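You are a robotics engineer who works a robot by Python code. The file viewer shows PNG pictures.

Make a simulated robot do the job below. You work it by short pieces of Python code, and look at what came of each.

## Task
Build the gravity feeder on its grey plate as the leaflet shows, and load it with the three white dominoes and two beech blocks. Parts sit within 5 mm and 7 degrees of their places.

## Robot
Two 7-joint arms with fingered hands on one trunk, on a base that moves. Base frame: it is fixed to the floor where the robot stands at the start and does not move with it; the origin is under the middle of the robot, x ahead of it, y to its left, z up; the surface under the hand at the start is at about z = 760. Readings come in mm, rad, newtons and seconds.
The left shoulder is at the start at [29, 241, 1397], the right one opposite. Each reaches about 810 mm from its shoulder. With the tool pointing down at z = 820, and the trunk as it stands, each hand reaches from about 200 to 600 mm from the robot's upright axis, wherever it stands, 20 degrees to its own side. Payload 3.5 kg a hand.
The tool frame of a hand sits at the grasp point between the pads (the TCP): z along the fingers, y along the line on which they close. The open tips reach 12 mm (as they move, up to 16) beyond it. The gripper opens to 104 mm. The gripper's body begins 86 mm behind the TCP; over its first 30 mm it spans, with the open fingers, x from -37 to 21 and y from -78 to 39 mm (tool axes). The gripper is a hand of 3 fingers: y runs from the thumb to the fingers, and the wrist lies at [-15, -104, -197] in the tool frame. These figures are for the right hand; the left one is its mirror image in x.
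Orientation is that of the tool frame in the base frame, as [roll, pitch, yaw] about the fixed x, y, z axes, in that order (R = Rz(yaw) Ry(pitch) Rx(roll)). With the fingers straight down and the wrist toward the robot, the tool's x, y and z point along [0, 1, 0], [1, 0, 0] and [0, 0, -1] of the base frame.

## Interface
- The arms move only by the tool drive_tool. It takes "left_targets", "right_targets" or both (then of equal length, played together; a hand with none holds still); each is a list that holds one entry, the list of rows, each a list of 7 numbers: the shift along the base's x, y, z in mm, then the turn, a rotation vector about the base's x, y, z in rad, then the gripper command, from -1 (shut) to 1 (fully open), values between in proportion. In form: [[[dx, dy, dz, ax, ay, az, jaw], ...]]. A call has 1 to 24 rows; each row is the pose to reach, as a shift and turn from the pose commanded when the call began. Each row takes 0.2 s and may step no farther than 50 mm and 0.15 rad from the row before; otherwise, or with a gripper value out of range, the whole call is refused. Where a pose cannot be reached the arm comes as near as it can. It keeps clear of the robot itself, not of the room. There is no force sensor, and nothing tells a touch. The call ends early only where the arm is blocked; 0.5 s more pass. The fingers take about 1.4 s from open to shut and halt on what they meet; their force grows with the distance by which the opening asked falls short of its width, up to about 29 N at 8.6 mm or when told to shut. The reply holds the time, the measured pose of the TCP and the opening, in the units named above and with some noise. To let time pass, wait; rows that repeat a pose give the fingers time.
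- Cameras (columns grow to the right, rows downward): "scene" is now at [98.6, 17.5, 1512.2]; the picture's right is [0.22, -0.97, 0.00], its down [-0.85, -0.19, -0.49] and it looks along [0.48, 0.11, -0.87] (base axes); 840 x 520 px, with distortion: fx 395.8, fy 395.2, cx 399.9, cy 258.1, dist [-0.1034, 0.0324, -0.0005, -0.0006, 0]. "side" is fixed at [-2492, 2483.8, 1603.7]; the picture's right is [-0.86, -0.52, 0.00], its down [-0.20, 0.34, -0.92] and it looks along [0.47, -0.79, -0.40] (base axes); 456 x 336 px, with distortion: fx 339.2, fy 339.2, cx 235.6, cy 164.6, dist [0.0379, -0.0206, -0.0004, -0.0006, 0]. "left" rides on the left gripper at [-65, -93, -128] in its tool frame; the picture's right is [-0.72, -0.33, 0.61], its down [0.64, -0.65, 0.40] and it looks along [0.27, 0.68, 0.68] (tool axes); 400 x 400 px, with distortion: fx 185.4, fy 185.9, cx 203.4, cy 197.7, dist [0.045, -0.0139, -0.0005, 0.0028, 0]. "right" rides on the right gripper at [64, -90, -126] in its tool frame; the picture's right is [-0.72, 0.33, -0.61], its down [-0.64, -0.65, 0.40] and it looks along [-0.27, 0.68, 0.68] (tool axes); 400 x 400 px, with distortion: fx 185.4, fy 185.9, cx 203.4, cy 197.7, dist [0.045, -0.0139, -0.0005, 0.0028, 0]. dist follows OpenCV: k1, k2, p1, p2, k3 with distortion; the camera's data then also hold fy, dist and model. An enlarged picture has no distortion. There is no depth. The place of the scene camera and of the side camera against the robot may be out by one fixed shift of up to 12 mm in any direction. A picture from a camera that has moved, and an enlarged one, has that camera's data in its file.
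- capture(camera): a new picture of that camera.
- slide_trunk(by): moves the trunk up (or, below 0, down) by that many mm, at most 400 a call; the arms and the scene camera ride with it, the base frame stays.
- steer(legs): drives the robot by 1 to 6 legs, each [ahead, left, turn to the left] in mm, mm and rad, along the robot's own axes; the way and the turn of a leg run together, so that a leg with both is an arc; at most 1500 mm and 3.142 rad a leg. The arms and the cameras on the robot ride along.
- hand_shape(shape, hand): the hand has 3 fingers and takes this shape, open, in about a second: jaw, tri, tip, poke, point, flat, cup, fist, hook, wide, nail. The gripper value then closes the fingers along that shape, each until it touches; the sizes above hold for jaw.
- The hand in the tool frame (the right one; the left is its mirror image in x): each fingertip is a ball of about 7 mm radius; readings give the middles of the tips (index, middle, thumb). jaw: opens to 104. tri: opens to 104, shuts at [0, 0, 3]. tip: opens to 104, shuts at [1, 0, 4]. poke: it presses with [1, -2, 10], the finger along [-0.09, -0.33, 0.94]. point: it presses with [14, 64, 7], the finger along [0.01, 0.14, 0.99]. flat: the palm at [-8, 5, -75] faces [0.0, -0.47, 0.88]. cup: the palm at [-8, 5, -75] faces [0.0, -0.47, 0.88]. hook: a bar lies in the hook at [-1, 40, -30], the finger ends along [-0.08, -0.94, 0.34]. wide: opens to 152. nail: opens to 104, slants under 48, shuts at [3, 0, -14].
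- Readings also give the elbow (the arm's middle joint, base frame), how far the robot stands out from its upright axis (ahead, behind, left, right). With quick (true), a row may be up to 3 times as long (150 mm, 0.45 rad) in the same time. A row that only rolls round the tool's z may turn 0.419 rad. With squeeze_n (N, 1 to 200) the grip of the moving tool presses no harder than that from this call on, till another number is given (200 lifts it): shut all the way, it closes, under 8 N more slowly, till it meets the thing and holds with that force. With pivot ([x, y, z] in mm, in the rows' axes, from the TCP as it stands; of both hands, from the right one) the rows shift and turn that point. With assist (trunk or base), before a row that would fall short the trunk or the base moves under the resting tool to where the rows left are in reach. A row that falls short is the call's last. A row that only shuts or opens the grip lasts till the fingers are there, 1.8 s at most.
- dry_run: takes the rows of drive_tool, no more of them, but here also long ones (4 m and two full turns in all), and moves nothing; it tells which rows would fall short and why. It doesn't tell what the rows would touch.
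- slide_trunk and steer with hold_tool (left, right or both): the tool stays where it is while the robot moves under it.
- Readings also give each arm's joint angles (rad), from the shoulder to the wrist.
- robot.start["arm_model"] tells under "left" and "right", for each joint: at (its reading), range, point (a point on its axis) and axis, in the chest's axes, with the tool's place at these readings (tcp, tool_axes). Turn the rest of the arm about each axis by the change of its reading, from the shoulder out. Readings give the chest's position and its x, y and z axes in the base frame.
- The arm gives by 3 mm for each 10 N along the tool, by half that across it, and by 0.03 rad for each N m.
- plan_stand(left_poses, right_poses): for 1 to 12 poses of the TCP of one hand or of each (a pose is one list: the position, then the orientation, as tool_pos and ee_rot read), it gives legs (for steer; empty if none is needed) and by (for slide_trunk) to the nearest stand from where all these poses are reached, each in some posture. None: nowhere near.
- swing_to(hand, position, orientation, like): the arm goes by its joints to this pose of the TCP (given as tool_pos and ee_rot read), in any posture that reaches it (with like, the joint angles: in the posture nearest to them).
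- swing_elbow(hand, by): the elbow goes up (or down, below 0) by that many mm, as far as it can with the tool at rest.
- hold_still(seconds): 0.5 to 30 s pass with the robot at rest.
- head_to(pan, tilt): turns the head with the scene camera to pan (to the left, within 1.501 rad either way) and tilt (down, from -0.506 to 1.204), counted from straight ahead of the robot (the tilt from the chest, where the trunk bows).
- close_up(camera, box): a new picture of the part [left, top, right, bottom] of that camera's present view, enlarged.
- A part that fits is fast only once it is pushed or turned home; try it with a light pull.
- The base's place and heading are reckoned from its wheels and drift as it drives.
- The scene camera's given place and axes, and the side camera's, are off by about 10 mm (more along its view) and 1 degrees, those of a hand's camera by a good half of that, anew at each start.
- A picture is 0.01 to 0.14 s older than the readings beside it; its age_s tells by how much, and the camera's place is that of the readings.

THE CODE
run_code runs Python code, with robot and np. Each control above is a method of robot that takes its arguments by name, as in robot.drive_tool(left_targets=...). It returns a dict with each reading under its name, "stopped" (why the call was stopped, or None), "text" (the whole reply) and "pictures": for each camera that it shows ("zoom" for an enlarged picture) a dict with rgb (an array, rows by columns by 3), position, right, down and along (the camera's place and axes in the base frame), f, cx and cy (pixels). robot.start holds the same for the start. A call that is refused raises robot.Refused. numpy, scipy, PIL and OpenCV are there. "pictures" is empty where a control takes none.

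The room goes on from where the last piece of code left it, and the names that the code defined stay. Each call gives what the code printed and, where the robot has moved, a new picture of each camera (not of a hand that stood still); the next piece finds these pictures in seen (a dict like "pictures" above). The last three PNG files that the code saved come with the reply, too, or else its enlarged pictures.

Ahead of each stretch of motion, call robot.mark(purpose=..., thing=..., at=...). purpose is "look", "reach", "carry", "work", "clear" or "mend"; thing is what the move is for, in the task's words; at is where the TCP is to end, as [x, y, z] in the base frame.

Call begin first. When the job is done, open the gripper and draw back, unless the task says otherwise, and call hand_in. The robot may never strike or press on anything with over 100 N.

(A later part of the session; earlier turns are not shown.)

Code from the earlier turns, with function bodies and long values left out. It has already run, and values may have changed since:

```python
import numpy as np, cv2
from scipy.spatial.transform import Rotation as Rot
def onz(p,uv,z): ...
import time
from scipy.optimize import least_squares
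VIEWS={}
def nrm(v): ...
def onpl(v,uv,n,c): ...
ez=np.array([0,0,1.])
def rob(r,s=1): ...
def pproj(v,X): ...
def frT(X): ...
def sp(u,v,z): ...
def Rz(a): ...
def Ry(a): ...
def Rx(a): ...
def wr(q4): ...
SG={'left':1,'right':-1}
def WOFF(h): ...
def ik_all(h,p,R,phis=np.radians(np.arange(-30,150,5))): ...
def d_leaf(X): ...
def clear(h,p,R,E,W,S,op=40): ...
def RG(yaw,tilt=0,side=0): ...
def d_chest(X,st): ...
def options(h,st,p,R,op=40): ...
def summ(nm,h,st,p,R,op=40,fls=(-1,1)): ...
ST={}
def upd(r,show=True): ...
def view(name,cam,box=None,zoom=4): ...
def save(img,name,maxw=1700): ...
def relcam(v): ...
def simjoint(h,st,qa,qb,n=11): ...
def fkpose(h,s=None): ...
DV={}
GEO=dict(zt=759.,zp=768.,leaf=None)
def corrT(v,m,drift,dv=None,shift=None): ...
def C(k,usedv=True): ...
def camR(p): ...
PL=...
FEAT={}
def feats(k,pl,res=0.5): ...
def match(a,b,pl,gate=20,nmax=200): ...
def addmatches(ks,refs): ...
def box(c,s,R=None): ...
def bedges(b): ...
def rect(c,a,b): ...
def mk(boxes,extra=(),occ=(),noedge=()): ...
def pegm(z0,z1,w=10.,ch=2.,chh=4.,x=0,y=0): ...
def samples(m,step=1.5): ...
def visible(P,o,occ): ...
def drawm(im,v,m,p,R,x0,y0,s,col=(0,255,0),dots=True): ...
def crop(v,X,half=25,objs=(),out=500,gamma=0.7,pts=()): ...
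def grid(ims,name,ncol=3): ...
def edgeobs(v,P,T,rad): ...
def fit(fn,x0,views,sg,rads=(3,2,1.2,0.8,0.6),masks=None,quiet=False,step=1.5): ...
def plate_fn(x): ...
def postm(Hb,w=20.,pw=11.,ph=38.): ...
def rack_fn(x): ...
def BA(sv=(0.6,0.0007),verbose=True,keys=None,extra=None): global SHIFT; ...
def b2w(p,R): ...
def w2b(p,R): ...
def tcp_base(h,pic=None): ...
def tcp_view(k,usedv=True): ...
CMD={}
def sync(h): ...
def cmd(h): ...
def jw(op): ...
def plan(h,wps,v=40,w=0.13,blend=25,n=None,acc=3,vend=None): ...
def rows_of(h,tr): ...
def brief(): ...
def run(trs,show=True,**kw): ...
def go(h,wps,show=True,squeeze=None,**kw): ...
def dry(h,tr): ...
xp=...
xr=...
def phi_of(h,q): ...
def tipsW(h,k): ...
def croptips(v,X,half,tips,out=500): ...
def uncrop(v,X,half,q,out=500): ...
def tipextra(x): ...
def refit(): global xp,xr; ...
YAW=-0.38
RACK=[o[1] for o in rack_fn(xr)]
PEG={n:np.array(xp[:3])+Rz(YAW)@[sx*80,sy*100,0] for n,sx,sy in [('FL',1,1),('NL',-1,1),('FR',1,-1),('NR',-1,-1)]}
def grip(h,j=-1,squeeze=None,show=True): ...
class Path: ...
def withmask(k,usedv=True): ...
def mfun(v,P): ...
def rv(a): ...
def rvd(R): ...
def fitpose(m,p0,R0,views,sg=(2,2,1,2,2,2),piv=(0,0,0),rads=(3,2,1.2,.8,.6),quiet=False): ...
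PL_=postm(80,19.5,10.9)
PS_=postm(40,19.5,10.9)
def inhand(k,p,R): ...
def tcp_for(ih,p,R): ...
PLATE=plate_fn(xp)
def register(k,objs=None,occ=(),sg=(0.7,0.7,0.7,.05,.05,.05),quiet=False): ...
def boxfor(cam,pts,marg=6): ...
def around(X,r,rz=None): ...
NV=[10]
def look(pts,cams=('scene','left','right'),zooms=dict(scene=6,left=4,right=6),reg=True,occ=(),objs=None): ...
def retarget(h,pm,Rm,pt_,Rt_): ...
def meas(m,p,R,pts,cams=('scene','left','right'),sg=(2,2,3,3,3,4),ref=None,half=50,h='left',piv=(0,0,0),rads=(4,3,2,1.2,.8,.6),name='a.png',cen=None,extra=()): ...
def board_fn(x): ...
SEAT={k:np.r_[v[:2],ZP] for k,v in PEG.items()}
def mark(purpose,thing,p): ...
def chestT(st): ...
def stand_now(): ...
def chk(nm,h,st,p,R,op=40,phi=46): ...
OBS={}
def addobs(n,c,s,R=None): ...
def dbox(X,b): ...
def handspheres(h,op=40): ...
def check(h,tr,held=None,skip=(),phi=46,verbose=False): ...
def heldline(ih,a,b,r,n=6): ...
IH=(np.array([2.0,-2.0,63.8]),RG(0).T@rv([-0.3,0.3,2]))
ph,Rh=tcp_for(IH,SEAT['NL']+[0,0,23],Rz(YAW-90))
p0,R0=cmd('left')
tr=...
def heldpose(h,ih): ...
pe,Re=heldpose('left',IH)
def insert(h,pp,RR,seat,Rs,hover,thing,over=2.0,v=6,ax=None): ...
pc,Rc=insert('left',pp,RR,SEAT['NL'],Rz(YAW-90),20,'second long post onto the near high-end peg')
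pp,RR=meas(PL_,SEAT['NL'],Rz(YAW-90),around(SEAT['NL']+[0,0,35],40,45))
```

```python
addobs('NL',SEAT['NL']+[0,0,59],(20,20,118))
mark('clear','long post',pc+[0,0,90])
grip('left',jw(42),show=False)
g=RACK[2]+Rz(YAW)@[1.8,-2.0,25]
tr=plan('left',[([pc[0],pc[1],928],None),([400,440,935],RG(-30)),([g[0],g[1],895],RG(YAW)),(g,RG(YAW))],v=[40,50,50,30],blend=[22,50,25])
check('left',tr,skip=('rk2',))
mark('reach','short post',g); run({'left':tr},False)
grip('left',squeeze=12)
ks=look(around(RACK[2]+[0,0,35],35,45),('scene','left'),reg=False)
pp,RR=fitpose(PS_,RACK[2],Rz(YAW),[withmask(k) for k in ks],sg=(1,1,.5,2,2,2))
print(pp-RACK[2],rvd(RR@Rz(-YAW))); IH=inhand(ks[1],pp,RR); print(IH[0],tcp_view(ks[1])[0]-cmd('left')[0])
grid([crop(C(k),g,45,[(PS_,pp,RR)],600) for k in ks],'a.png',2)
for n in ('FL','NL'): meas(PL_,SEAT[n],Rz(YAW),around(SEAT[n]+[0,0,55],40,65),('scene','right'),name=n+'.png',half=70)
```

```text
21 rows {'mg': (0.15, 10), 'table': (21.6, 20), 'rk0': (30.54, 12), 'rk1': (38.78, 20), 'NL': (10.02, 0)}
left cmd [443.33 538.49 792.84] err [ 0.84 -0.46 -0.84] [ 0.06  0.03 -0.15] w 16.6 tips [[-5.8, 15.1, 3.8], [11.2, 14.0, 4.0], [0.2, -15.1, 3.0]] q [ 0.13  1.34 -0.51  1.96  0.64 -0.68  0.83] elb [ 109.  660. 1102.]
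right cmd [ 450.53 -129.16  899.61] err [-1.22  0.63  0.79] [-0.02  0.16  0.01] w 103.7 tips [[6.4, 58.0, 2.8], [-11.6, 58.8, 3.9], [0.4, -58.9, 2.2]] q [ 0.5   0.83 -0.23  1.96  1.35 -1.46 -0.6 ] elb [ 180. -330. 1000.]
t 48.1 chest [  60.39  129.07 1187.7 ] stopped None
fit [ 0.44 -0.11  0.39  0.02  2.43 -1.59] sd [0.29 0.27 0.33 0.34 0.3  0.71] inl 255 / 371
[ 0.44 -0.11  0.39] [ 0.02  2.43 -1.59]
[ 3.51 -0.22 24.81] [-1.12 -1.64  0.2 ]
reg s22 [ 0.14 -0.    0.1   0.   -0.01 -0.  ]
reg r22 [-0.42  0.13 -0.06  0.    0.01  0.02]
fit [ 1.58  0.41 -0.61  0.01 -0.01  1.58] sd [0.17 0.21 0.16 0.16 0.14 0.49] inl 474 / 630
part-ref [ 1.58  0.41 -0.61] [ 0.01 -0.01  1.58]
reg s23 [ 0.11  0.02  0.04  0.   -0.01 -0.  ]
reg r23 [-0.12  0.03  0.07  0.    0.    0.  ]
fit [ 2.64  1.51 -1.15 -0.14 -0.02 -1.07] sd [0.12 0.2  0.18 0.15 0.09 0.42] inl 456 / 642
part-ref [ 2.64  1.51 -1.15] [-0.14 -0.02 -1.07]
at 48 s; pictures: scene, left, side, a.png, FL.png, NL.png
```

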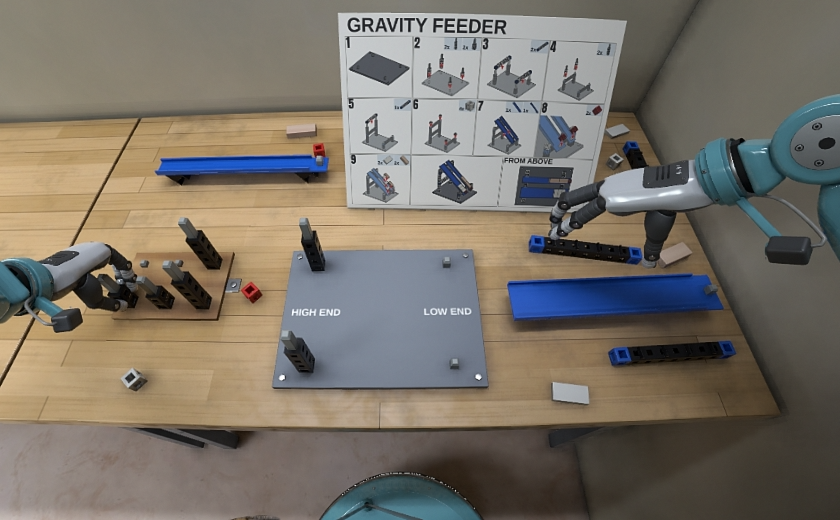

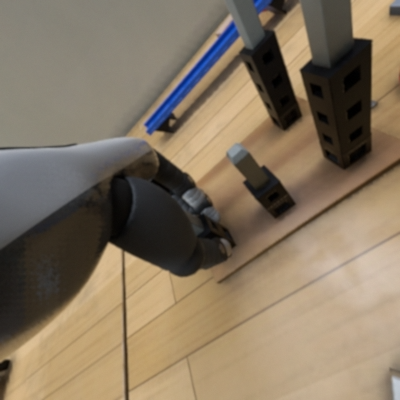

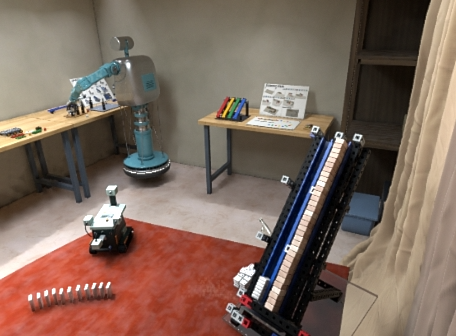

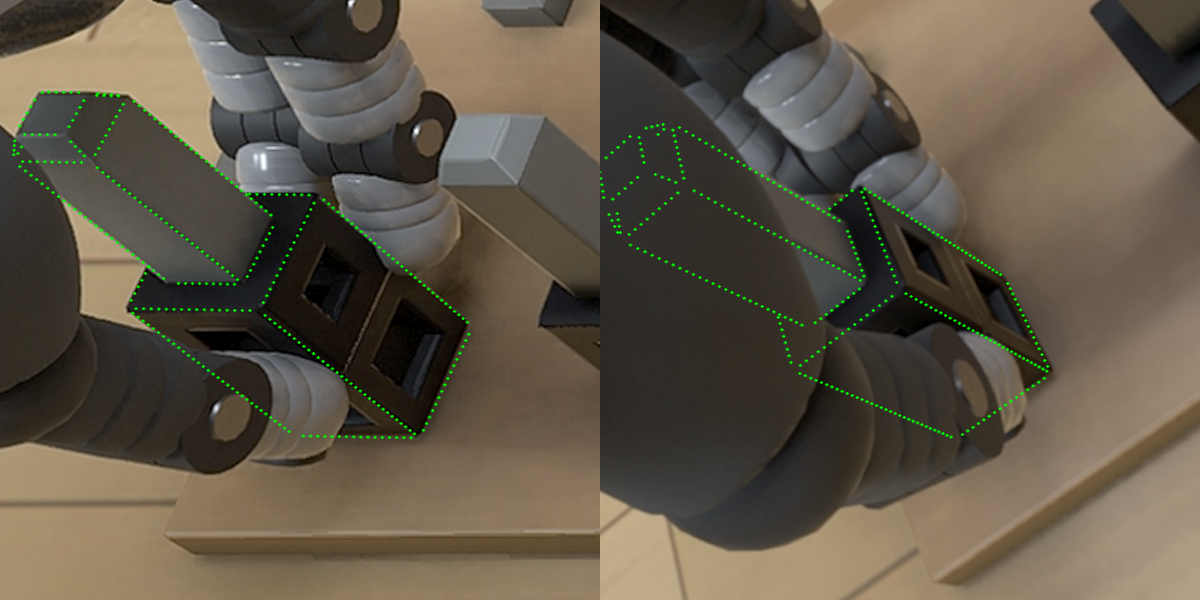

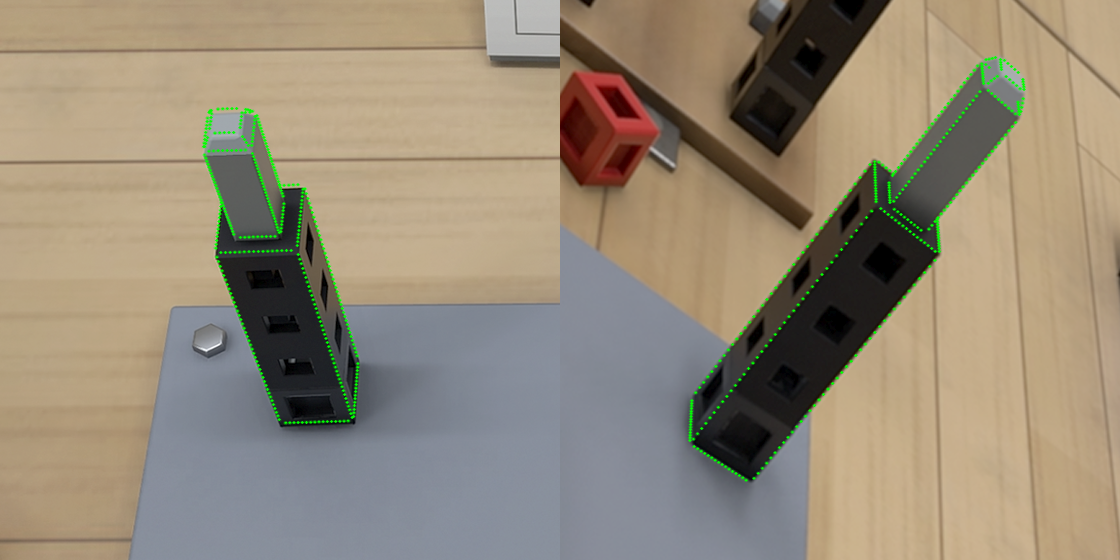

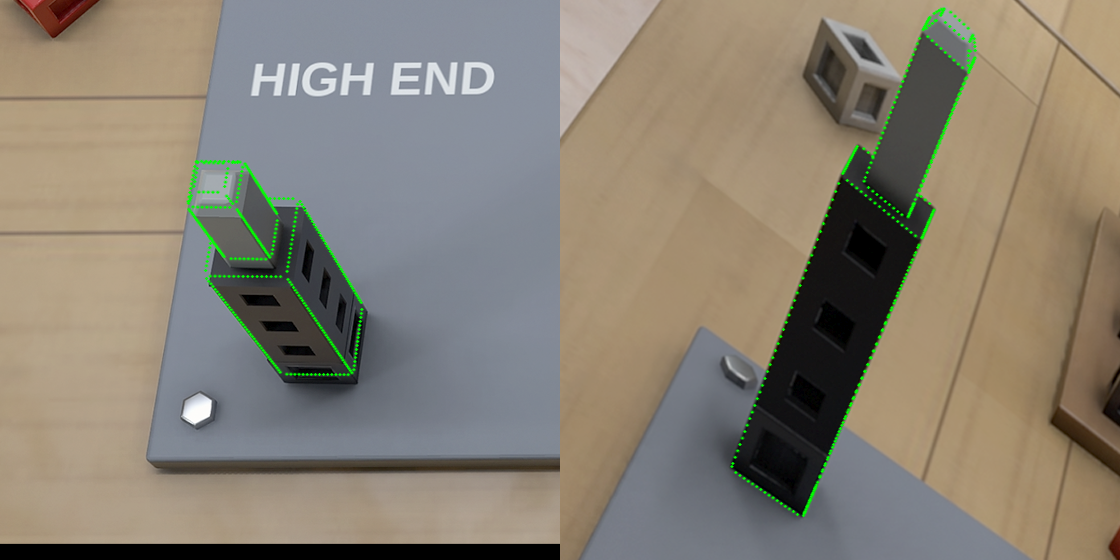

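```python
for k in ('r3','r11','r13','r14','r19','r22','r23'):
    v=C(k,False); print(k,v['position'],rvd(v['R']@C('r3',False)['R'].T),DV[k]*[1,1,1,57.3,57.3,57.3])
for k in ('s3','s11','s13','s14','s19','s22','s23'):
    v=C(k,False); print(k,v['position'],rvd(v['R']@C('s3',False)['R'].T))
view('r24','right',[0,0,330,400],4)
addmatches(['r24'],['r3','s3','r2','s2'])
BA(extra=tipextra,verbose=3)
q=PEG['NL']
grid([crop(C(k),q+[-10,10,0],50,[PLATE,(PL_,SEAT['NL'],Rz(YAW))],560) for k in ('r3','r23','r24')],'a.png',3)
```

```text
r3 [ 343.98 -193.71 1037.44] [0. 0. 0.] [ 0.25 -0.01  0.03  0.01  0.04  0.  ]
r11 [ 344.19 -193.63 1037.35] [-0.01  0.02  0.  ] [-0.1  -0.01 -0.    0.    0.    0.  ]
r13 [ 343.72 -192.87 1036.77] [-0.11  0.04  0.17] [ 0.48  0.33  0.93  0.05 -0.02 -0.02]
r14 [ 345.33 -193.59 1036.95] [0.03 0.04 0.08] [-0.41  0.16  0.    0.01  0.01  0.02]
r19 [ 346.27 -192.38 1037.26] [-0.06  0.04  0.02] [-0.64  0.    0.06  0.    0.02  0.02]
r22 [ 346.28 -192.38 1037.16] [-0.06  0.04  0.02] [-0.42  0.13 -0.06  0.    0.01  0.02]
r23 [ 346.28 -192.38 1037.16] [-0.06  0.04  0.02] [-0.12  0.03  0.07  0.    0.    0.  ]
s3 [ 180.71  122.24 1298.88] [0. 0. 0.]
s11 [ 181.02  122.3  1298.38] [ 0.   -0.   -0.01]
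s13 [ 179.4   122.2  1298.69] [ 0.01 -0.07 -0.  ]
s14 [ 181.12  122.28 1298.28] [-0.    0.   -0.01]
s19 [ 181.22  122.27 1297.68] [-0.    0.   -0.01]
s22 [ 181.02  122.3  1298.28] [-0.    0.   -0.01]
s23 [ 181.02  122.3  1298.28] [-0.    0.   -0.01]
scene [ 1.78 -3.3  10.38 -0.21 -0.12  0.55] +- [2.8  3.26 4.5  0.02 0.04 0.06]
left [-6.93  4.78  7.9   0.24  0.59 -0.91] +- [0.39 0.34 0.62 0.05 0.04 0.05]
right [ -0.9    1.43 -16.23   0.45   0.74  -0.24] +- [0.33 0.4  0.4  0.05 0.03 0.05]
shift [ 4.15 -4.27  0.46] zt 759.776213349937 0.4728134979080596 leaf [ -0.04  -0.58 151.02] med 0.2052867908683993 {0: array([ 0.93,  0.58, -0.13])}
r3 [ 0.93  0.3  -0.04 -0.01  0.04  0.01]
l3 [ 0.24 -0.27  0.5  -0.03 -0.02 -0.  ]
r24 [-1.76 -1.09  0.19  0.05  0.02 -0.01]
at 48 s; pictures: a.png
```

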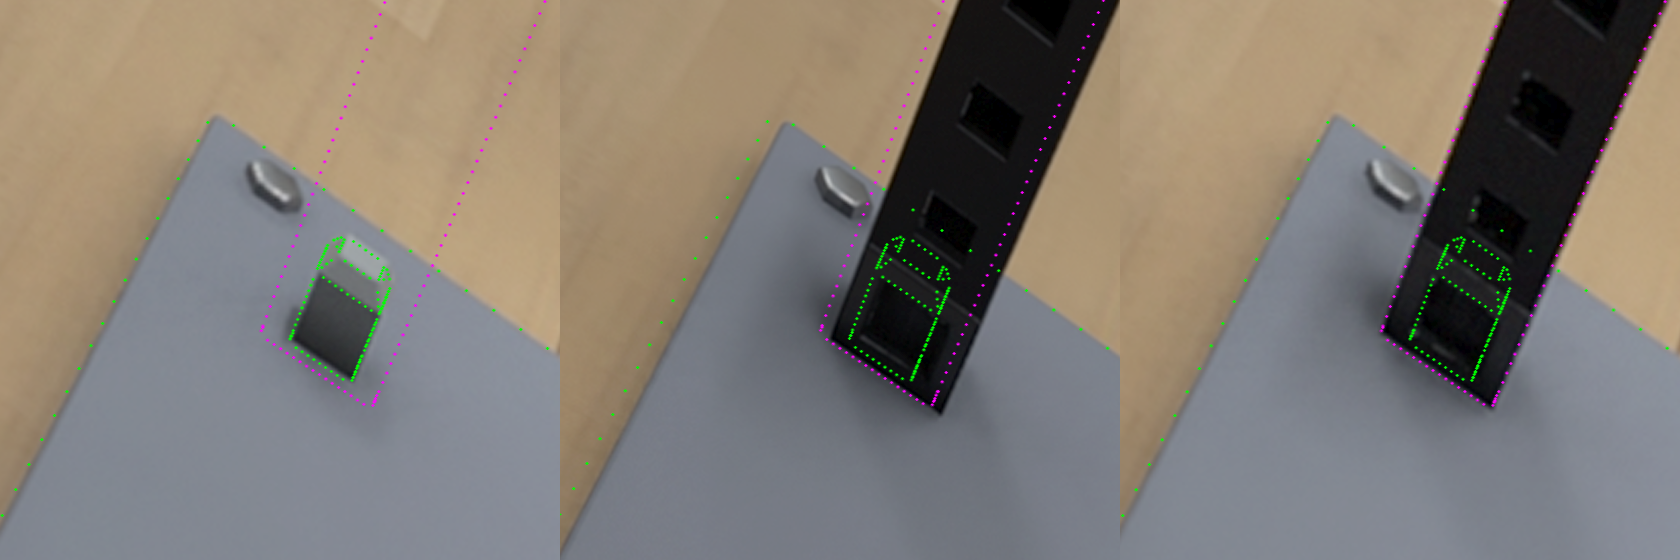

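```python
REFS=['s3','s2','r2','l1','r1','r3']
def pnp(k,refs=None,quiet=False,sg=None,gate=12):
    DV.pop(k,None); XS=[];US=[]
    for pl in PL:
        for b in refs or REFS:
            m=match(k,b,pl,gate=gate,nmax=150)
            if m is None: continue
            vb=C(b); X=onpl(vb,m[1],ez,GEO['zt']) if pl=='table' else onpl(vb,m[1],nrm([1,*GEO['leaf'][:2]]),GEO['leaf'][2]); XS.append(X);US.append(m[0])
    for pl in PL: FEAT.pop((k,pl),None)
    if not XS: print('pnp failed',k); return False
    X=np.vstack(XS);U=np.vstack(US); v=C(k,False); sg=np.array(sg or [1.2,1.2,1.2,.002,.002,.002])
    def res(x):
        w=dict(v); w['position']=v['position']+x[:3]*sg[:3]; w['R']=Rot.from_rotvec(x[3:]*sg[3:]).as_matrix()@v['R']; return (pproj(w,X)-U).ravel()
    s=least_squares(lambda x:np.r_[rob(res(x),0.4),x],np.zeros(6)); DV[k]=s.x*sg
    sd=np.sqrt(np.diag(np.linalg.inv(s.jac.T@s.jac)))*sg
    if not quiet: print('pnp',k,len(X),DV[k]*[1,1,1,57.3,57.3,57.3],'sd',sd[:3],'med',round(float(np.median(abs(res(s.x)))),2))
    return True
LASTW={}
def wide(c):
    pic=robot.capture(camera=c)['pictures'][c]; key=(tuple(pic['position']),tuple(pic['along']),ST['time_s'])
    if LASTW.get(c,(None,))[0]==key: return LASTW[c][1]
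    NV[0]+=1; k=c[0]+'w'+str(NV[0]); view(k,c,[40,0,800,440] if c=='scene' else None,2.5 if c=='scene' else 2.8); pnp(k); LASTW[c]=(key,k); return k
def look(pts,cams=('scene','left','right'),zooms=dict(scene=6,left=4,right=4),reg=True,**kw):
    ks=[]
    for c in cams:
        kw_=wide(c) if reg else None
        NV[0]+=1; k=c[0]+str(NV[0]); bx=boxfor(c,pts); z=zooms[c] if max(bx[2]-bx[0],bx[3]-bx[1])>130 else 6
        view(k,c,bx,z); ks.append(k)
        if reg and kw_ in DV: DV[k]=DV[kw_].copy()
    return ks
refit(); PLATE=plate_fn(xp); YAW=xp[3]; ZP=GEO['zt']+9.9
RACK=[o[1] for o in rack_fn(xr)]
SEAT={n:np.r_[(np.array(xp[:3])+Rz(YAW)@[sx*80,sy*100,0])[:2],ZP] for n,sx,sy in [('FL',1,1),('NL',-1,1),('FR',1,-1),('NR',-1,-1)]}; print(SEAT)
t=time.time()
for n in ('FL','NL'): meas(PL_,SEAT[n],Rz(YAW),around(SEAT[n]+[0,0,55],40,65),('scene','right'),name=n+'.png',half=70)
pp,RR=meas(PS_,RACK[2],Rz(YAW),around(RACK[2]+[0,0,35],35,45),('scene','left'),sg=(1,1,.5,2,2,2))
print(time.time()-t)
```

```text
fit [424.29 150.84 768.86  -0.33 160.05 200.03 289.4  219.58  10.88  17.93   2.     3.75] sd [0.04 0.04 0.1  0.01 0.07 0.08 0.13 0.11 0.05 0.16 0.06 0.19] inl 2763 / 4866
fit [440.83 420.72 767.87  -0.33  70.03  60.    79.93  40.02  19.5   10.89  37.9 ] sd [0.03 0.03 0.1  0.02 0.04 0.03 0.11 0.13 0.03 0.04 0.09] inl 7941 / 12125
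{'FL': array([504.87, 250.37, 769.68]), 'NL': array([344.87, 251.3 , 769.68]), 'FR': array([503.71,  50.37, 769.68]), 'NR': array([343.71,  51.31, 769.68])}
pnp sw24 1800 [ 0.05  0.04 -0.25  0.   -0.01  0.01] sd [0.13 0.13 0.11] med 0.17
pnp rw26 1692 [-1.63 -1.07  0.25  0.04  0.04 -0.01] sd [0.09 0.07 0.09] med 0.15
fit [ 0.1  -0.15 -0.43 -0.09  0.06  1.7 ] sd [0.17 0.18 0.16 0.13 0.13 0.48] inl 513 / 629
part-ref [ 0.1  -0.15 -0.43] [-0.09  0.06  1.7 ]
fit [-0.01 -0.22 -0.58 -0.18  0.22 -0.27] sd [0.18 0.19 0.18 0.14 0.11 0.52] inl 460 / 595
part-ref [-0.01 -0.22 -0.58] [-0.18  0.22 -0.27]
pnp lw31 444 [ 0.77  1.28 -0.65 -0.04  0.   -0.02] sd [0.17 0.21 0.23] med 0.34
fit [ 0.77  0.52  0.13  0.4   2.3  -1.12] sd [0.27 0.24 0.32 0.28 0.28 0.73] inl 274 / 373
part-ref [0.77 0.52 0.13] [ 0.4   2.3  -1.12]
tcp-cmd [-0.35 -0.47 -0.5 ] inhand [ 3.21 -0.67 24.35]
81.80073642730713
at 48 s; pictures: FL.png, NL.png, a.png
```

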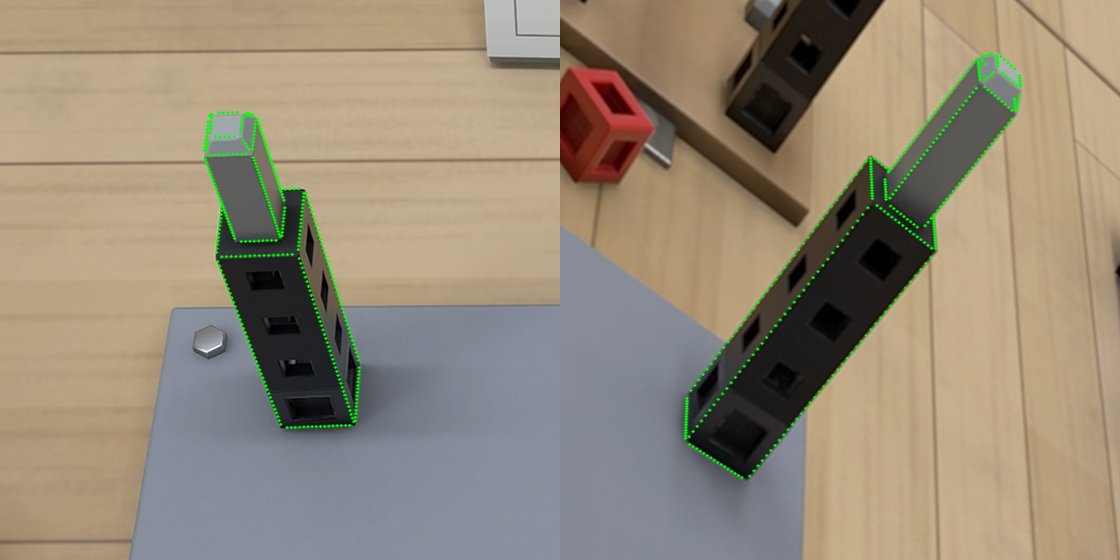

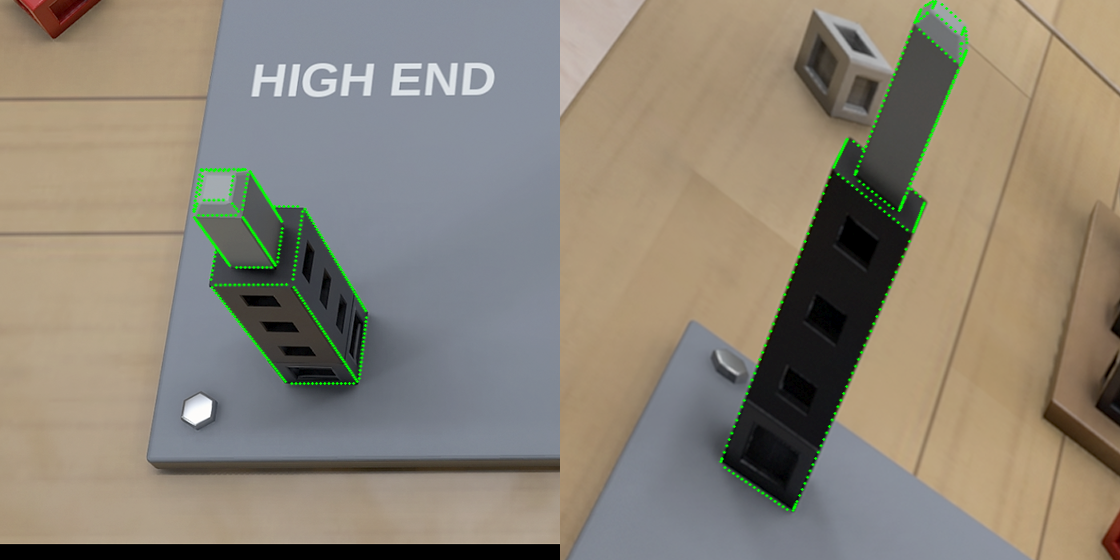

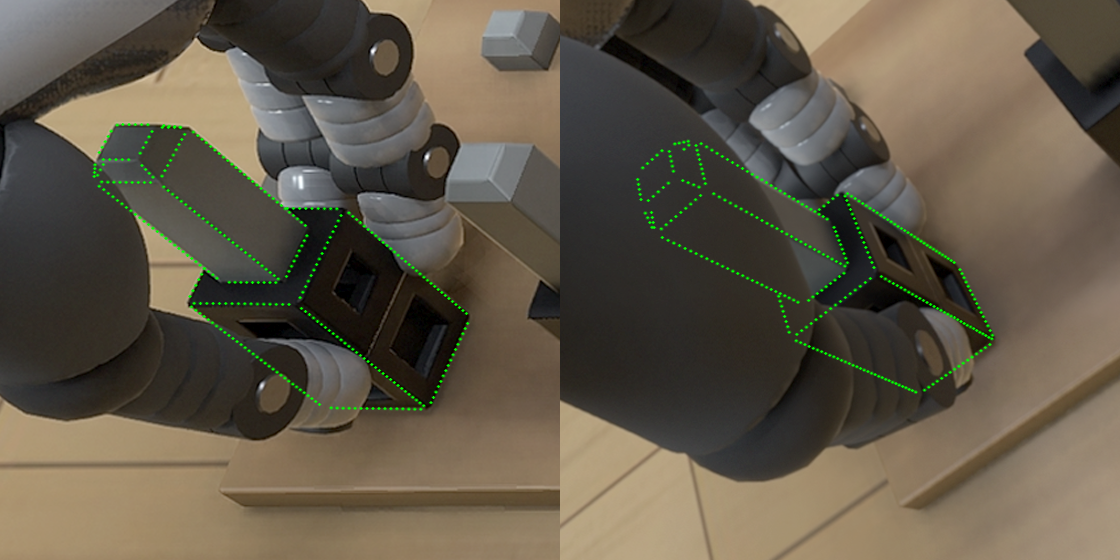

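```python
ZP=GEO['zt']+9.5
for n in SEAT: SEAT[n][2]=ZP
OBS.pop('rk2')
IH=inhand(meas.ks[1],pp,RR)
ph,Rh=tcp_for(IH,SEAT['FR']+[0,0,24],Rz(YAW-90))
p0,R0=cmd('left')
tr=plan('left',[(p0+[0,0,18],R0),([p0[0],p0[1]-5,935],RG(-5)),([470,200,935],RG(-70)),(ph+[0,5,60],Rh),(ph,Rh)],v=[14,40,48,48,24],blend=[5,30,60,25])
check('left',tr,heldline(IH,(0,0,10),(0,0,68),12))
mark('carry','short post',ph-[0,0,24]); run({'left':tr})
pe,Re=heldpose('left',IH)
pp,RR=meas(PS_,pe,Re,around(SEAT['FR']+[0,0,45],35,55),sg=(3,3,2,4,4,6),ref=(SEAT['FR'],Rz(YAW-90)),half=50,extra=[PLATE])
```

```text
21 rows {'mg': (0.3, 8), 'table': (11.36, 0), 'rk0': (23.62, 7), 'rk3': (45.89, 8), 'rk1': (33.98, 2), 'FL': (29.41, 12)}
left cmd [500.66  50.61 817.65] err [ 0.52 -1.7   0.35] [ 0.01  0.13 -0.02] w 15.4 tips [[-5.4, 13.5, 4.0], [11.2, 14.0, 4.0], [0.2, -15.1, 3.0]] q [ 1.    0.05 -0.99  1.19  1.18 -1.18 -0.76] elb [323. 360. 998.]
right cmd [ 450.53 -129.16  899.61] err [-1.23  0.53  0.79] [-0.02  0.16  0.01] w 103.7 tips [[6.4, 58.0, 2.8], [-11.6, 58.8, 3.9], [0.4, -58.9, 2.2]] q [ 0.5   0.83 -0.23  1.96  1.35 -1.46 -0.6 ] elb [ 180. -330. 1000.]
t 52.7 chest [  60.38  128.97 1187.7 ] stopped None
pnp sw33 1800 [ 0.06  0.07 -0.21  0.   -0.01  0.  ] sd [0.13 0.11 0.11] med 0.18
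pnp lw35 991 [ 0.13 -0.51  0.57 -0.05 -0.08  0.12] sd [0.09 0.1  0.1 ] med 0.25
pnp rw37 1530 [-1.66 -1.04  0.25  0.03  0.03 -0.01] sd [0.08 0.07 0.08] med 0.16
fit [ 0.81 -1.12  0.08 -0.32  0.43  1.03] sd [0.17 0.17 0.21 0.2  0.25 0.59] inl 388 / 647
part-ref [ 0.81 -1.12 24.08] [-0.32  0.43  1.03]
tcp-cmd [ 0.81 -1.35 -0.15] inhand [ 3.24 -0.88 24.1 ]
at 53 s; pictures: scene, left, side, a.png
```

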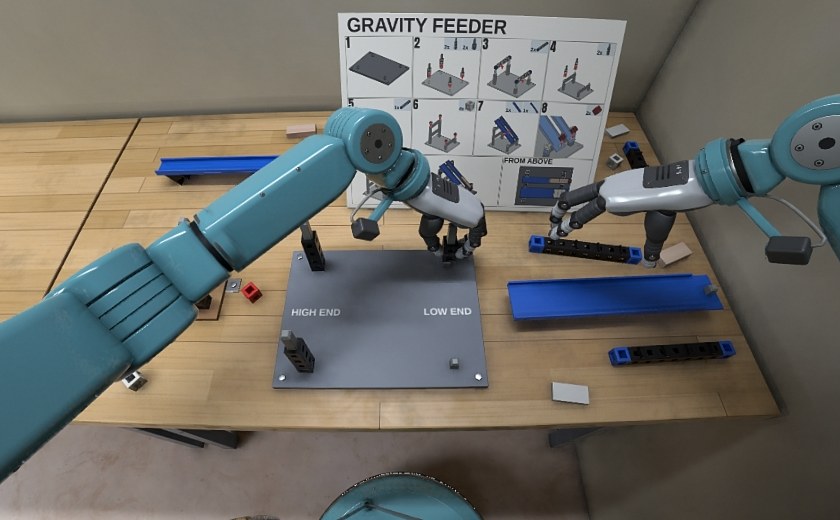

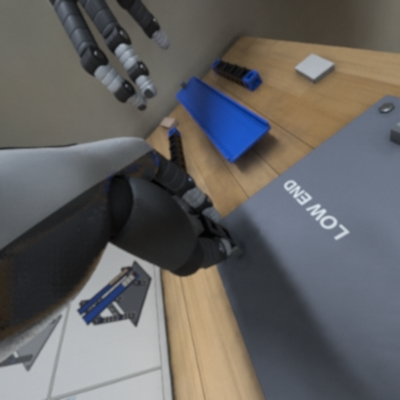

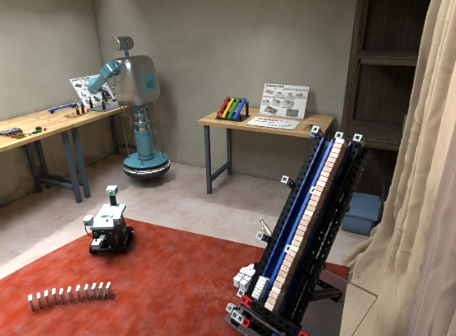

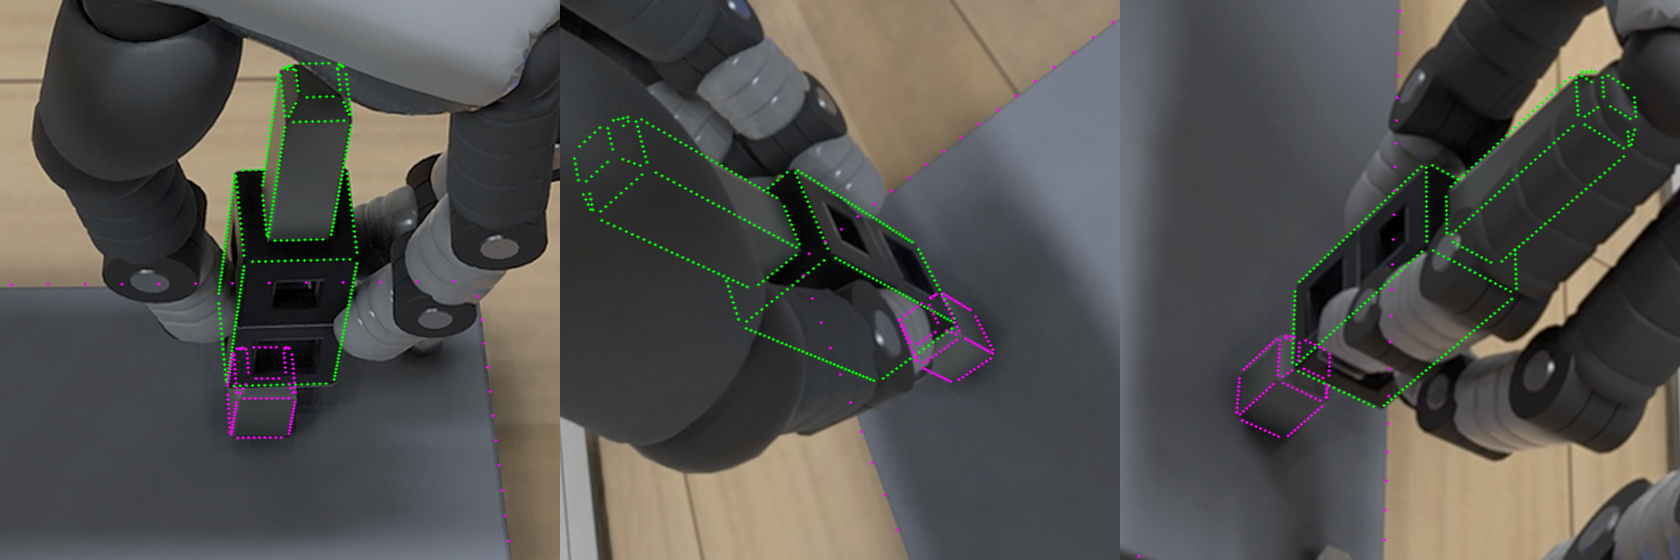

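```python
def nudge(h,d): p,R=cmd(h); CMD[h]=w2b(p+np.array(d),R)
nudge('left',[0.6,-0.9,-0.3])
pc,Rc=insert('left',pp,RR,SEAT['FR'],Rz(YAW-90),21,'short post onto the far low-end peg',over=1.5)
pp,RR=meas(PS_,SEAT['FR'],Rz(YAW-90),around(SEAT['FR']+[0,0,35],35,45),('scene','left'))
```

```text
left cmd [500.28  50.76 791.75] err [-0.08 -0.    1.55] [-0.42  0.16 -0.01] w 15.5 tips [[-5.4, 13.5, 4.0], [11.2, 14.0, 4.0], [0.2, -15.1, 3.0]] q [ 0.98  0.04 -0.99  1.13  1.18 -1.13 -0.84] elb [318. 360. 993.]
right cmd [ 450.53 -129.16  899.61] err [-1.35  0.34  0.89] [-0.01  0.03  0.01] w 103.7 tips [[6.4, 58.0, 2.8], [-11.6, 58.8, 3.9], [0.4, -58.9, 2.2]] q [ 0.5   0.83 -0.23  1.96  1.35 -1.46 -0.6 ] elb [ 180. -330. 1000.]
t 54.2 chest [  60.27  128.89 1187.8 ] stopped None
pnp sw39 1800 [ 0.12 -0.04 -0.24  0.01 -0.    0.01] sd [0.13 0.11 0.12] med 0.17
pnp lw41 747 [-0.17 -1.29 -0.87 -0.01  0.02  0.03] sd [0.11 0.1  0.1 ] med 0.26
fit [ 0.04  0.28 -0.21 -0.04 -0.06 -0.  ] sd [0.24 0.21 0.4  0.23 0.32 0.69] inl 289 / 383
part-ref [ 0.04  0.28 -0.21] [-0.04 -0.06 -0.  ]
tcp-cmd [0.35 0.06 1.43] inhand [ 3.11 -0.82 24.1 ]
at 54 s; pictures: scene, left, side, a.png
```

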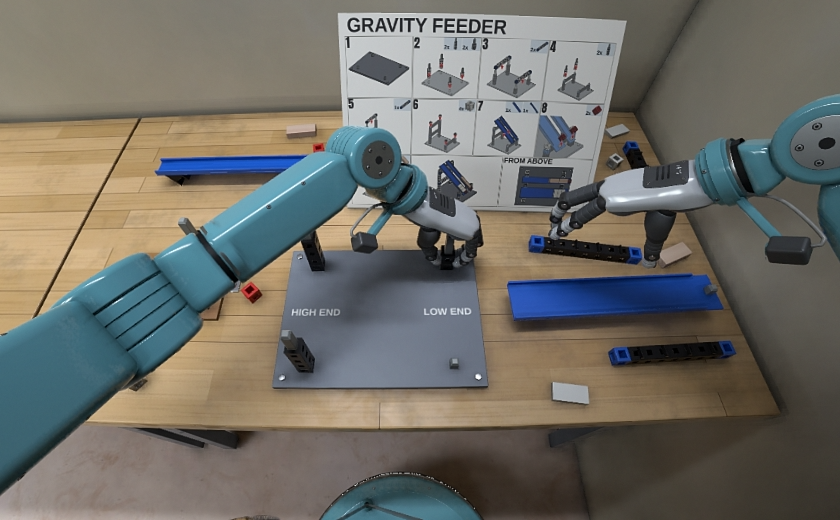

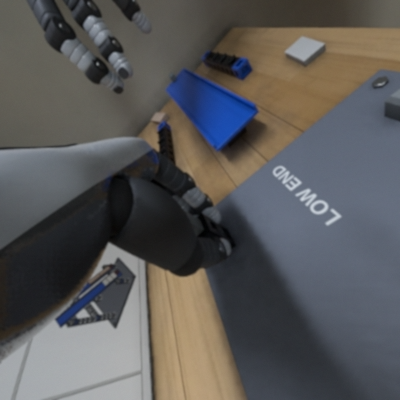

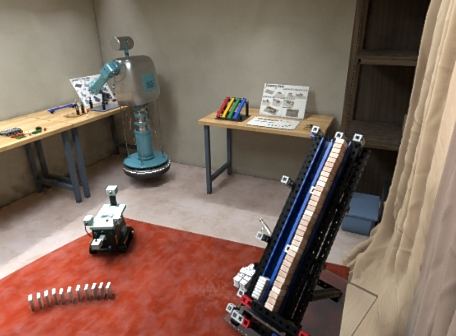

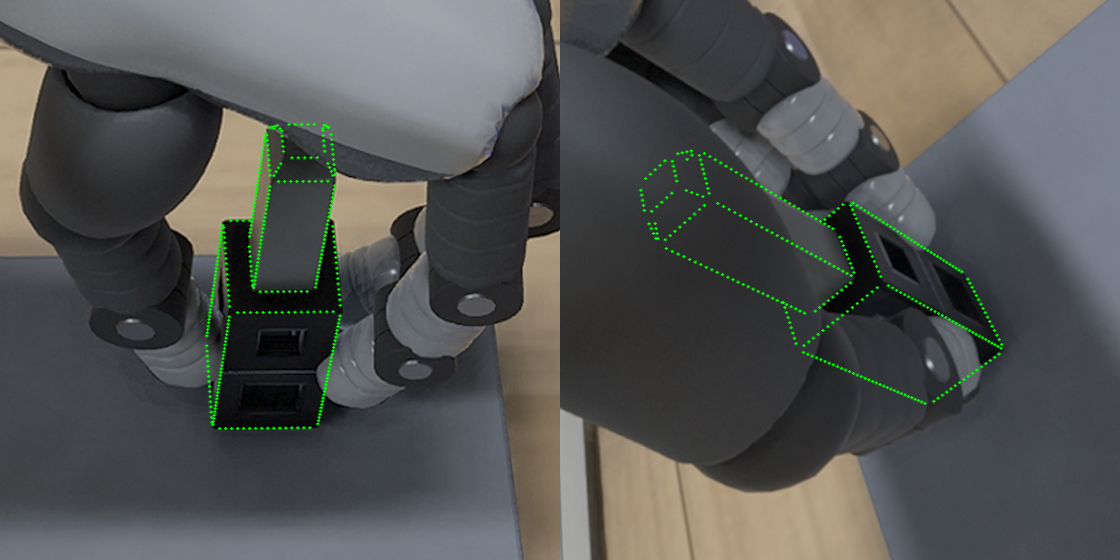

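```python
addobs('FR',SEAT['FR']+[0,0,39],(20,20,78))
def safe(h,tr,held=None,skip=(),lim=3):
    import io,contextlib
    f=io.StringIO()
    with contextlib.redirect_stdout(f): check(h,tr,held,skip)
    s=f.getvalue(); print(s.strip()); d=eval(s[s.index('{'):])
    bad={k:v for k,v in d.items() if (v[0]<lim if k not in('mg','table') else v[0]<0.02)}
    if bad: raise RuntimeError(('unsafe',bad))
g=RACK[1]+Rz(YAW)@[1.0,-2.4,25]
tr=plan('left',[([pc[0],pc[1],875],None,jw(42)),([485,130,930],RG(-80)),([450,400,930],RG(-15)),([g[0],g[1],915],RG(YAW)),(g,RG(YAW))],v=[40,48,48,45,30],blend=[15,30,30,20])
mark('clear','short post',pc+[0,0,90]); grip('left',jw(42),show=False)
tr=[(p,R,jw(42)) for p,R,j in tr]; safe('left',tr,skip=('rk1',))
mark('reach','second short post',g); run({'left':tr},False)
grip('left',squeeze=12,show=False); OBS.pop('rk1')
pp,RR=meas(PS_,RACK[1],Rz(YAW),around(RACK[1]+[0,0,35],35,45),('scene','left'),sg=(1,1,.5,2,2,2),name='b.png')
IH=inhand(meas.ks[1],pp,RR)
assert 13<ST['left_gripper_width']<20
ph,Rh=tcp_for(IH,SEAT['NR']+[0,0,24],Rz(YAW-90))
p0,R0=cmd('left')
tr=plan('left',[(p0+[0,0,18],R0),([p0[0],p0[1],935],RG(-5)),([385,170,935],RG(-75)),(ph+[0,3,60],Rh),(ph,Rh)],v=[14,40,48,48,24],blend=[5,22,50,25])
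safe('left',tr,heldline(IH,(0,0,10),(0,0,68),12))
mark('carry','second short post',ph-[0,0,24]); run({'left':tr})
pe,Re=heldpose('left',IH)
pp,RR=meas(PS_,pe,Re,around(SEAT['NR']+[0,0,45],35,55),sg=(3,3,2,4,4,6),ref=(SEAT['NR'],Rz(YAW-90)),half=50,extra=[PLATE])
```

```text
21 rows {'mg': (0.2, 13), 'table': (21.6, 20), 'rk0': (27.69, 20), 'rk3': (35.18, 14), 'FL': (31.4, 8), 'FR': (10.24, 1)}
pnp sw43 1800 [ 0.02  0.04 -0.16  0.   -0.01  0.  ] sd [0.13 0.13 0.11] med 0.17
pnp lw45 872 [-0.78  0.07 -0.15  0.04  0.07 -0.  ] sd [0.09 0.11 0.1 ] med 0.38
fit [-0.34 -0.06 -0.02 -0.71 -1.6   0.01] sd [0.28 0.25 0.36 0.34 0.3  0.69] inl 274 / 388
part-ref [-0.34 -0.06 -0.02] [-0.71 -1.6   0.01]
tcp-cmd [-0.38  0.96 -1.04] inhand [ 1.34 -1.05 23.98]
22 rows {'mg': (0.14, 10), 'table': (11.58, 0), 'rk0': (23.53, 6), 'rk3': (40.58, 2), 'NL': (43.92, 12)}
left cmd [342.03  49.69 817.2 ] err [-0.44  0.01  1.4 ] [-0.02  0.04  0.05] w 13.7 tips [[-4.5, 13.4, 4.1], [11.0, 13.6, 4.2], [-0.3, -16.9, 3.1]] q [ 0.81  0.23 -1.19  1.88  0.87 -1.26 -0.24] elb [277. 412. 955.]
right cmd [ 450.53 -129.16  899.61] err [-1.23  0.53  0.69] [-0.02  0.16  0.01] w 103.7 tips [[6.4, 58.0, 2.8], [-11.6, 58.8, 3.9], [0.4, -58.9, 2.2]] q [ 0.5   0.83 -0.23  1.96  1.35 -1.46 -0.6 ] elb [ 178. -329.  999.]
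t 66.5 chest [  58.84  129.57 1187.1 ] stopped None
pnp sw47 1800 [ 0.04  0.07 -0.24  0.   -0.01  0.  ] sd [0.15 0.12 0.13] med 0.17
pnp lw49 774 [-0.91 -1.6   1.87  0.1  -0.06  0.01] sd [0.15 0.15 0.19] med 0.2
pnp rw51 1689 [-1.62 -1.05  0.32  0.04  0.05 -0.01] sd [0.1  0.08 0.09] med 0.15
fit [ 0.52  0.24  0.18  1.03 -0.59  2.03] sd [0.21 0.28 0.3  0.36 0.28 0.78] inl 253 / 647
part-ref [ 0.52  0.24 24.18] [ 1.03 -0.59  2.03]
tcp-cmd [0.02 0.12 0.22] inhand [ 1.85 -1.2  24.02]
at 67 s; pictures: scene, left, side, b.png, a.png
```

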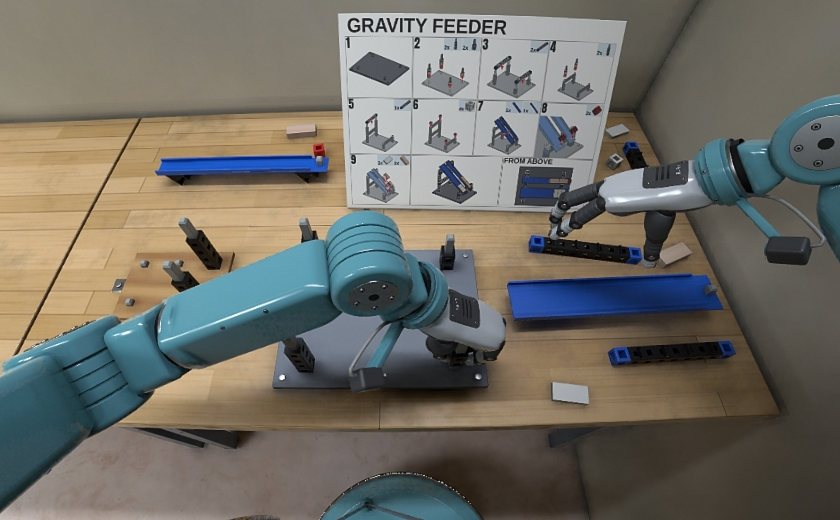

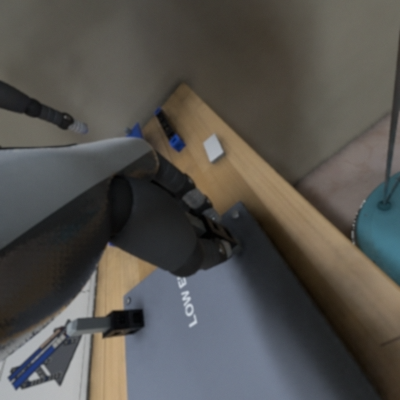

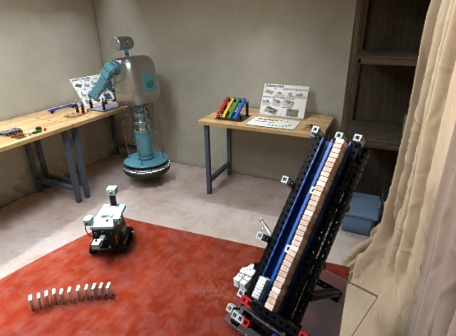

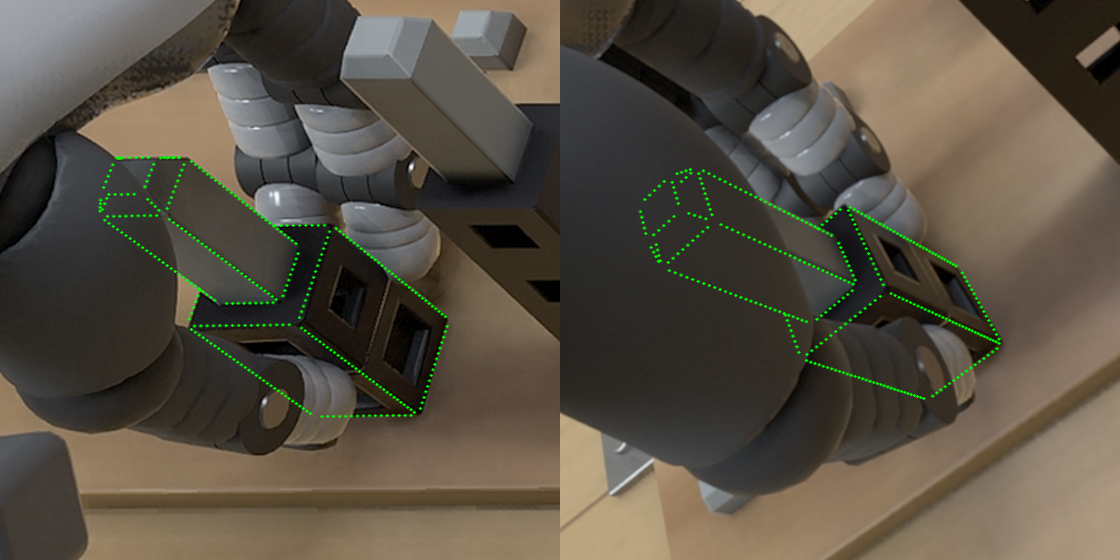

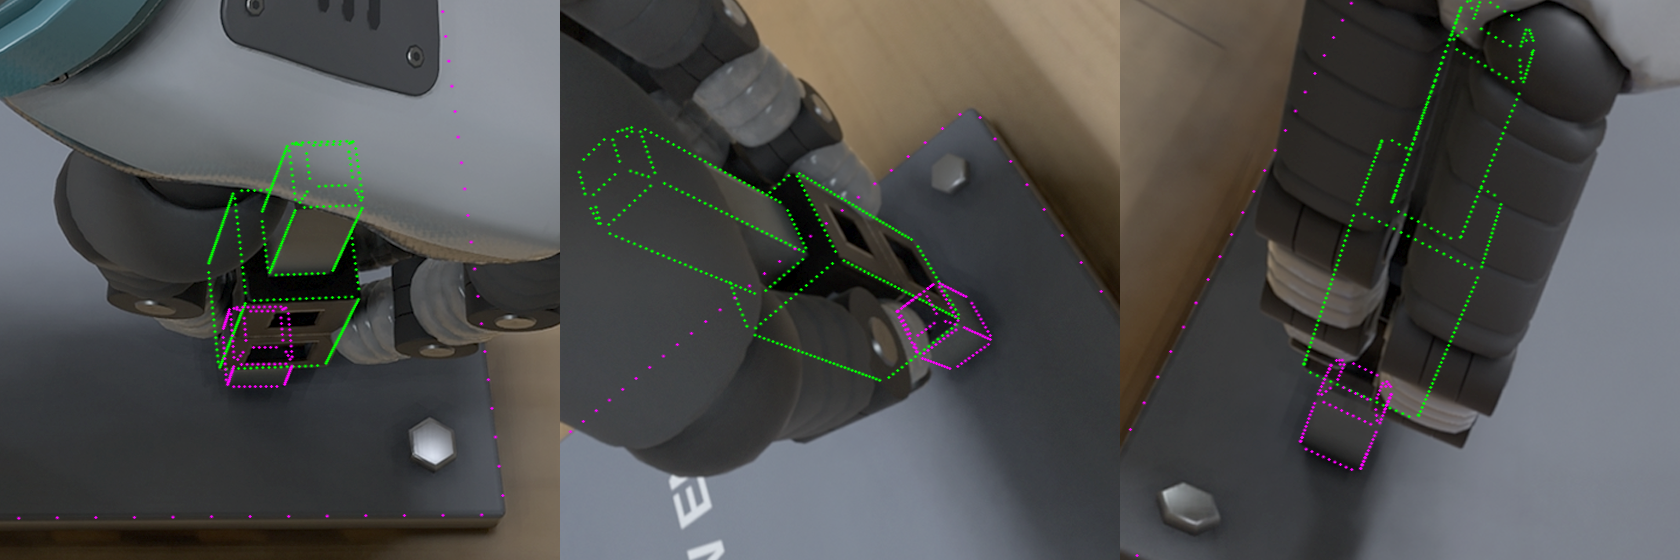

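```python
pc,Rc=insert('left',pp,RR,SEAT['NR'],Rz(YAW-90),21,'short post onto the near low-end peg',over=1.5)
pp,RR=meas(PS_,SEAT['NR'],Rz(YAW-90),around(SEAT['NR']+[0,0,35],35,45),('scene','left'),name='b.png')
def beamm(w=19.6,hole=12.,r1=18.,r2=54.,rt=3.,rh=4.,ribs=True):
    bs=[box((0,0,10),(w,140,w)),box((0,80,10),(20,20,20)),box((0,-80,10),(20,20,20))]
    if ribs: bs+=[box((0,y,20+rh/2),(w,rt,rh)) for y in(-r2,-r1,r1,r2)]
    return mk(bs,rect((0,80,20),(hole/2,0,0),(0,hole/2,0))+rect((0,-80,20),(hole/2,0,0),(0,hole/2,0)))
ZT=GEO['zt']
def sp(u,v,z): return onz(C('s0'),(np.array([u,v])+.5)/0.6-.5,z)
BEAM={}
for n,a,b,ks in [('b1',(1167,615),(1398,665),('s0','s2','r2','r3','r0')),('b2',(1299,890),(1563,907),('s0','s2','r2','r3','r0','s3')),('b3',(1477,386),(1500,556),('s0','s2','r1','r3','r2'))]:
    A,B=sp(*a,780),sp(*b,780); d=A-B; yaw=np.degrees(np.arctan2(-d[0],d[1]))
    x=fit(lambda x:(beamm(*x[4:]),np.array([x[0],x[1],x[2]]),Rz(x[3])),[*((A+B)/2)[:2],ZT,yaw,19.6,12,18,54,3,4],[withmask(k) for k in ks],[2,2,1,1,.5,1,1,1,1,1.5],masks=mfun)
    BEAM[n]=(x[:3].copy(),Rz(x[3])); print(n,x); 
    if n=='b1': xb1=x
o=(beamm(*xb1[4:]),*BEAM['b1'])
grid([crop(C(k),BEAM['b1'][0]+BEAM['b1'][1]@[0,45,10],55,[o],800) for k in ('s2','r3')],'a.png',2)
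```

```text
left cmd [341.7   49.96 791.57] err [-0.    0.63  1.03] [-0.12 -0.12  0.12] w 13.7 tips [[-4.5, 13.4, 4.1], [11.0, 13.6, 4.2], [-0.3, -16.9, 3.1]] q [ 0.78  0.24 -1.21  1.81  0.89 -1.18 -0.33] elb [270. 413. 949.]
right cmd [ 450.53 -129.16  899.61] err [-1.32  0.64  0.89] [-0.06  0.06  0.01] w 103.7 tips [[6.4, 58.0, 2.8], [-11.6, 58.8, 3.9], [0.4, -58.9, 2.2]] q [ 0.5   0.83 -0.23  1.96  1.35 -1.46 -0.6 ] elb [ 178. -329.  999.]
t 68.0 chest [  58.66  129.7  1187.1 ] stopped None
pnp sw53 1800 [ 0.12  0.13 -0.21  0.   -0.01 -0.  ] sd [0.15 0.12 0.14] med 0.17
pnp lw55 536 [ 0.18 -1.76  0.11 -0.06  0.05  0.12] sd [0.14 0.12 0.22] med 0.23
fit [ 0.06  0.14 -0.26 -0.15 -0.04 -0.1 ] sd [0.24 0.27 0.56 0.34 0.33 0.79] inl 216 / 402
part-ref [ 0.06  0.14 -0.26] [-0.15 -0.04 -0.1 ]
tcp-cmd [0.03 0.32 1.43] inhand [ 1.85 -1.09 24.  ]
fit [ 528.18 -179.5   759.75   -8.99   19.45   11.19   18.42   53.5     3.2     3.37] sd [0.08 0.04 0.15 0.03 0.08 0.13 0.1  0.08 0.13 0.3 ] inl 1851 / 2829
b1 [ 528.18 -179.5   759.75   -8.99   19.45   11.19   18.42   53.5     3.2     3.37]
fit [ 350.25 -264.07  759.61    1.2    19.85   11.24   18.3    54.77    2.46    4.61] sd [0.03 0.06 0.11 0.02 0.07 0.13 0.09 0.09 0.13 0.17] inl 2136 / 3712
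b2 [ 350.25 -264.07  759.61    1.2    19.85   11.24   18.3    54.77    2.46    4.61]
fit [ 691.17 -342.48  759.3   -90.86   19.59   11.08   17.93   54.39    0.46    4.06] sd [0.13 0.09 0.17 0.03 0.09 0.16 0.12 0.12 0.17 0.15] inl 1521 / 2774
b3 [ 691.17 -342.48  759.3   -90.86   19.59   11.08   17.93   54.39    0.46    4.06]
at 68 s; pictures: scene, left, side, b.png, a.png
```

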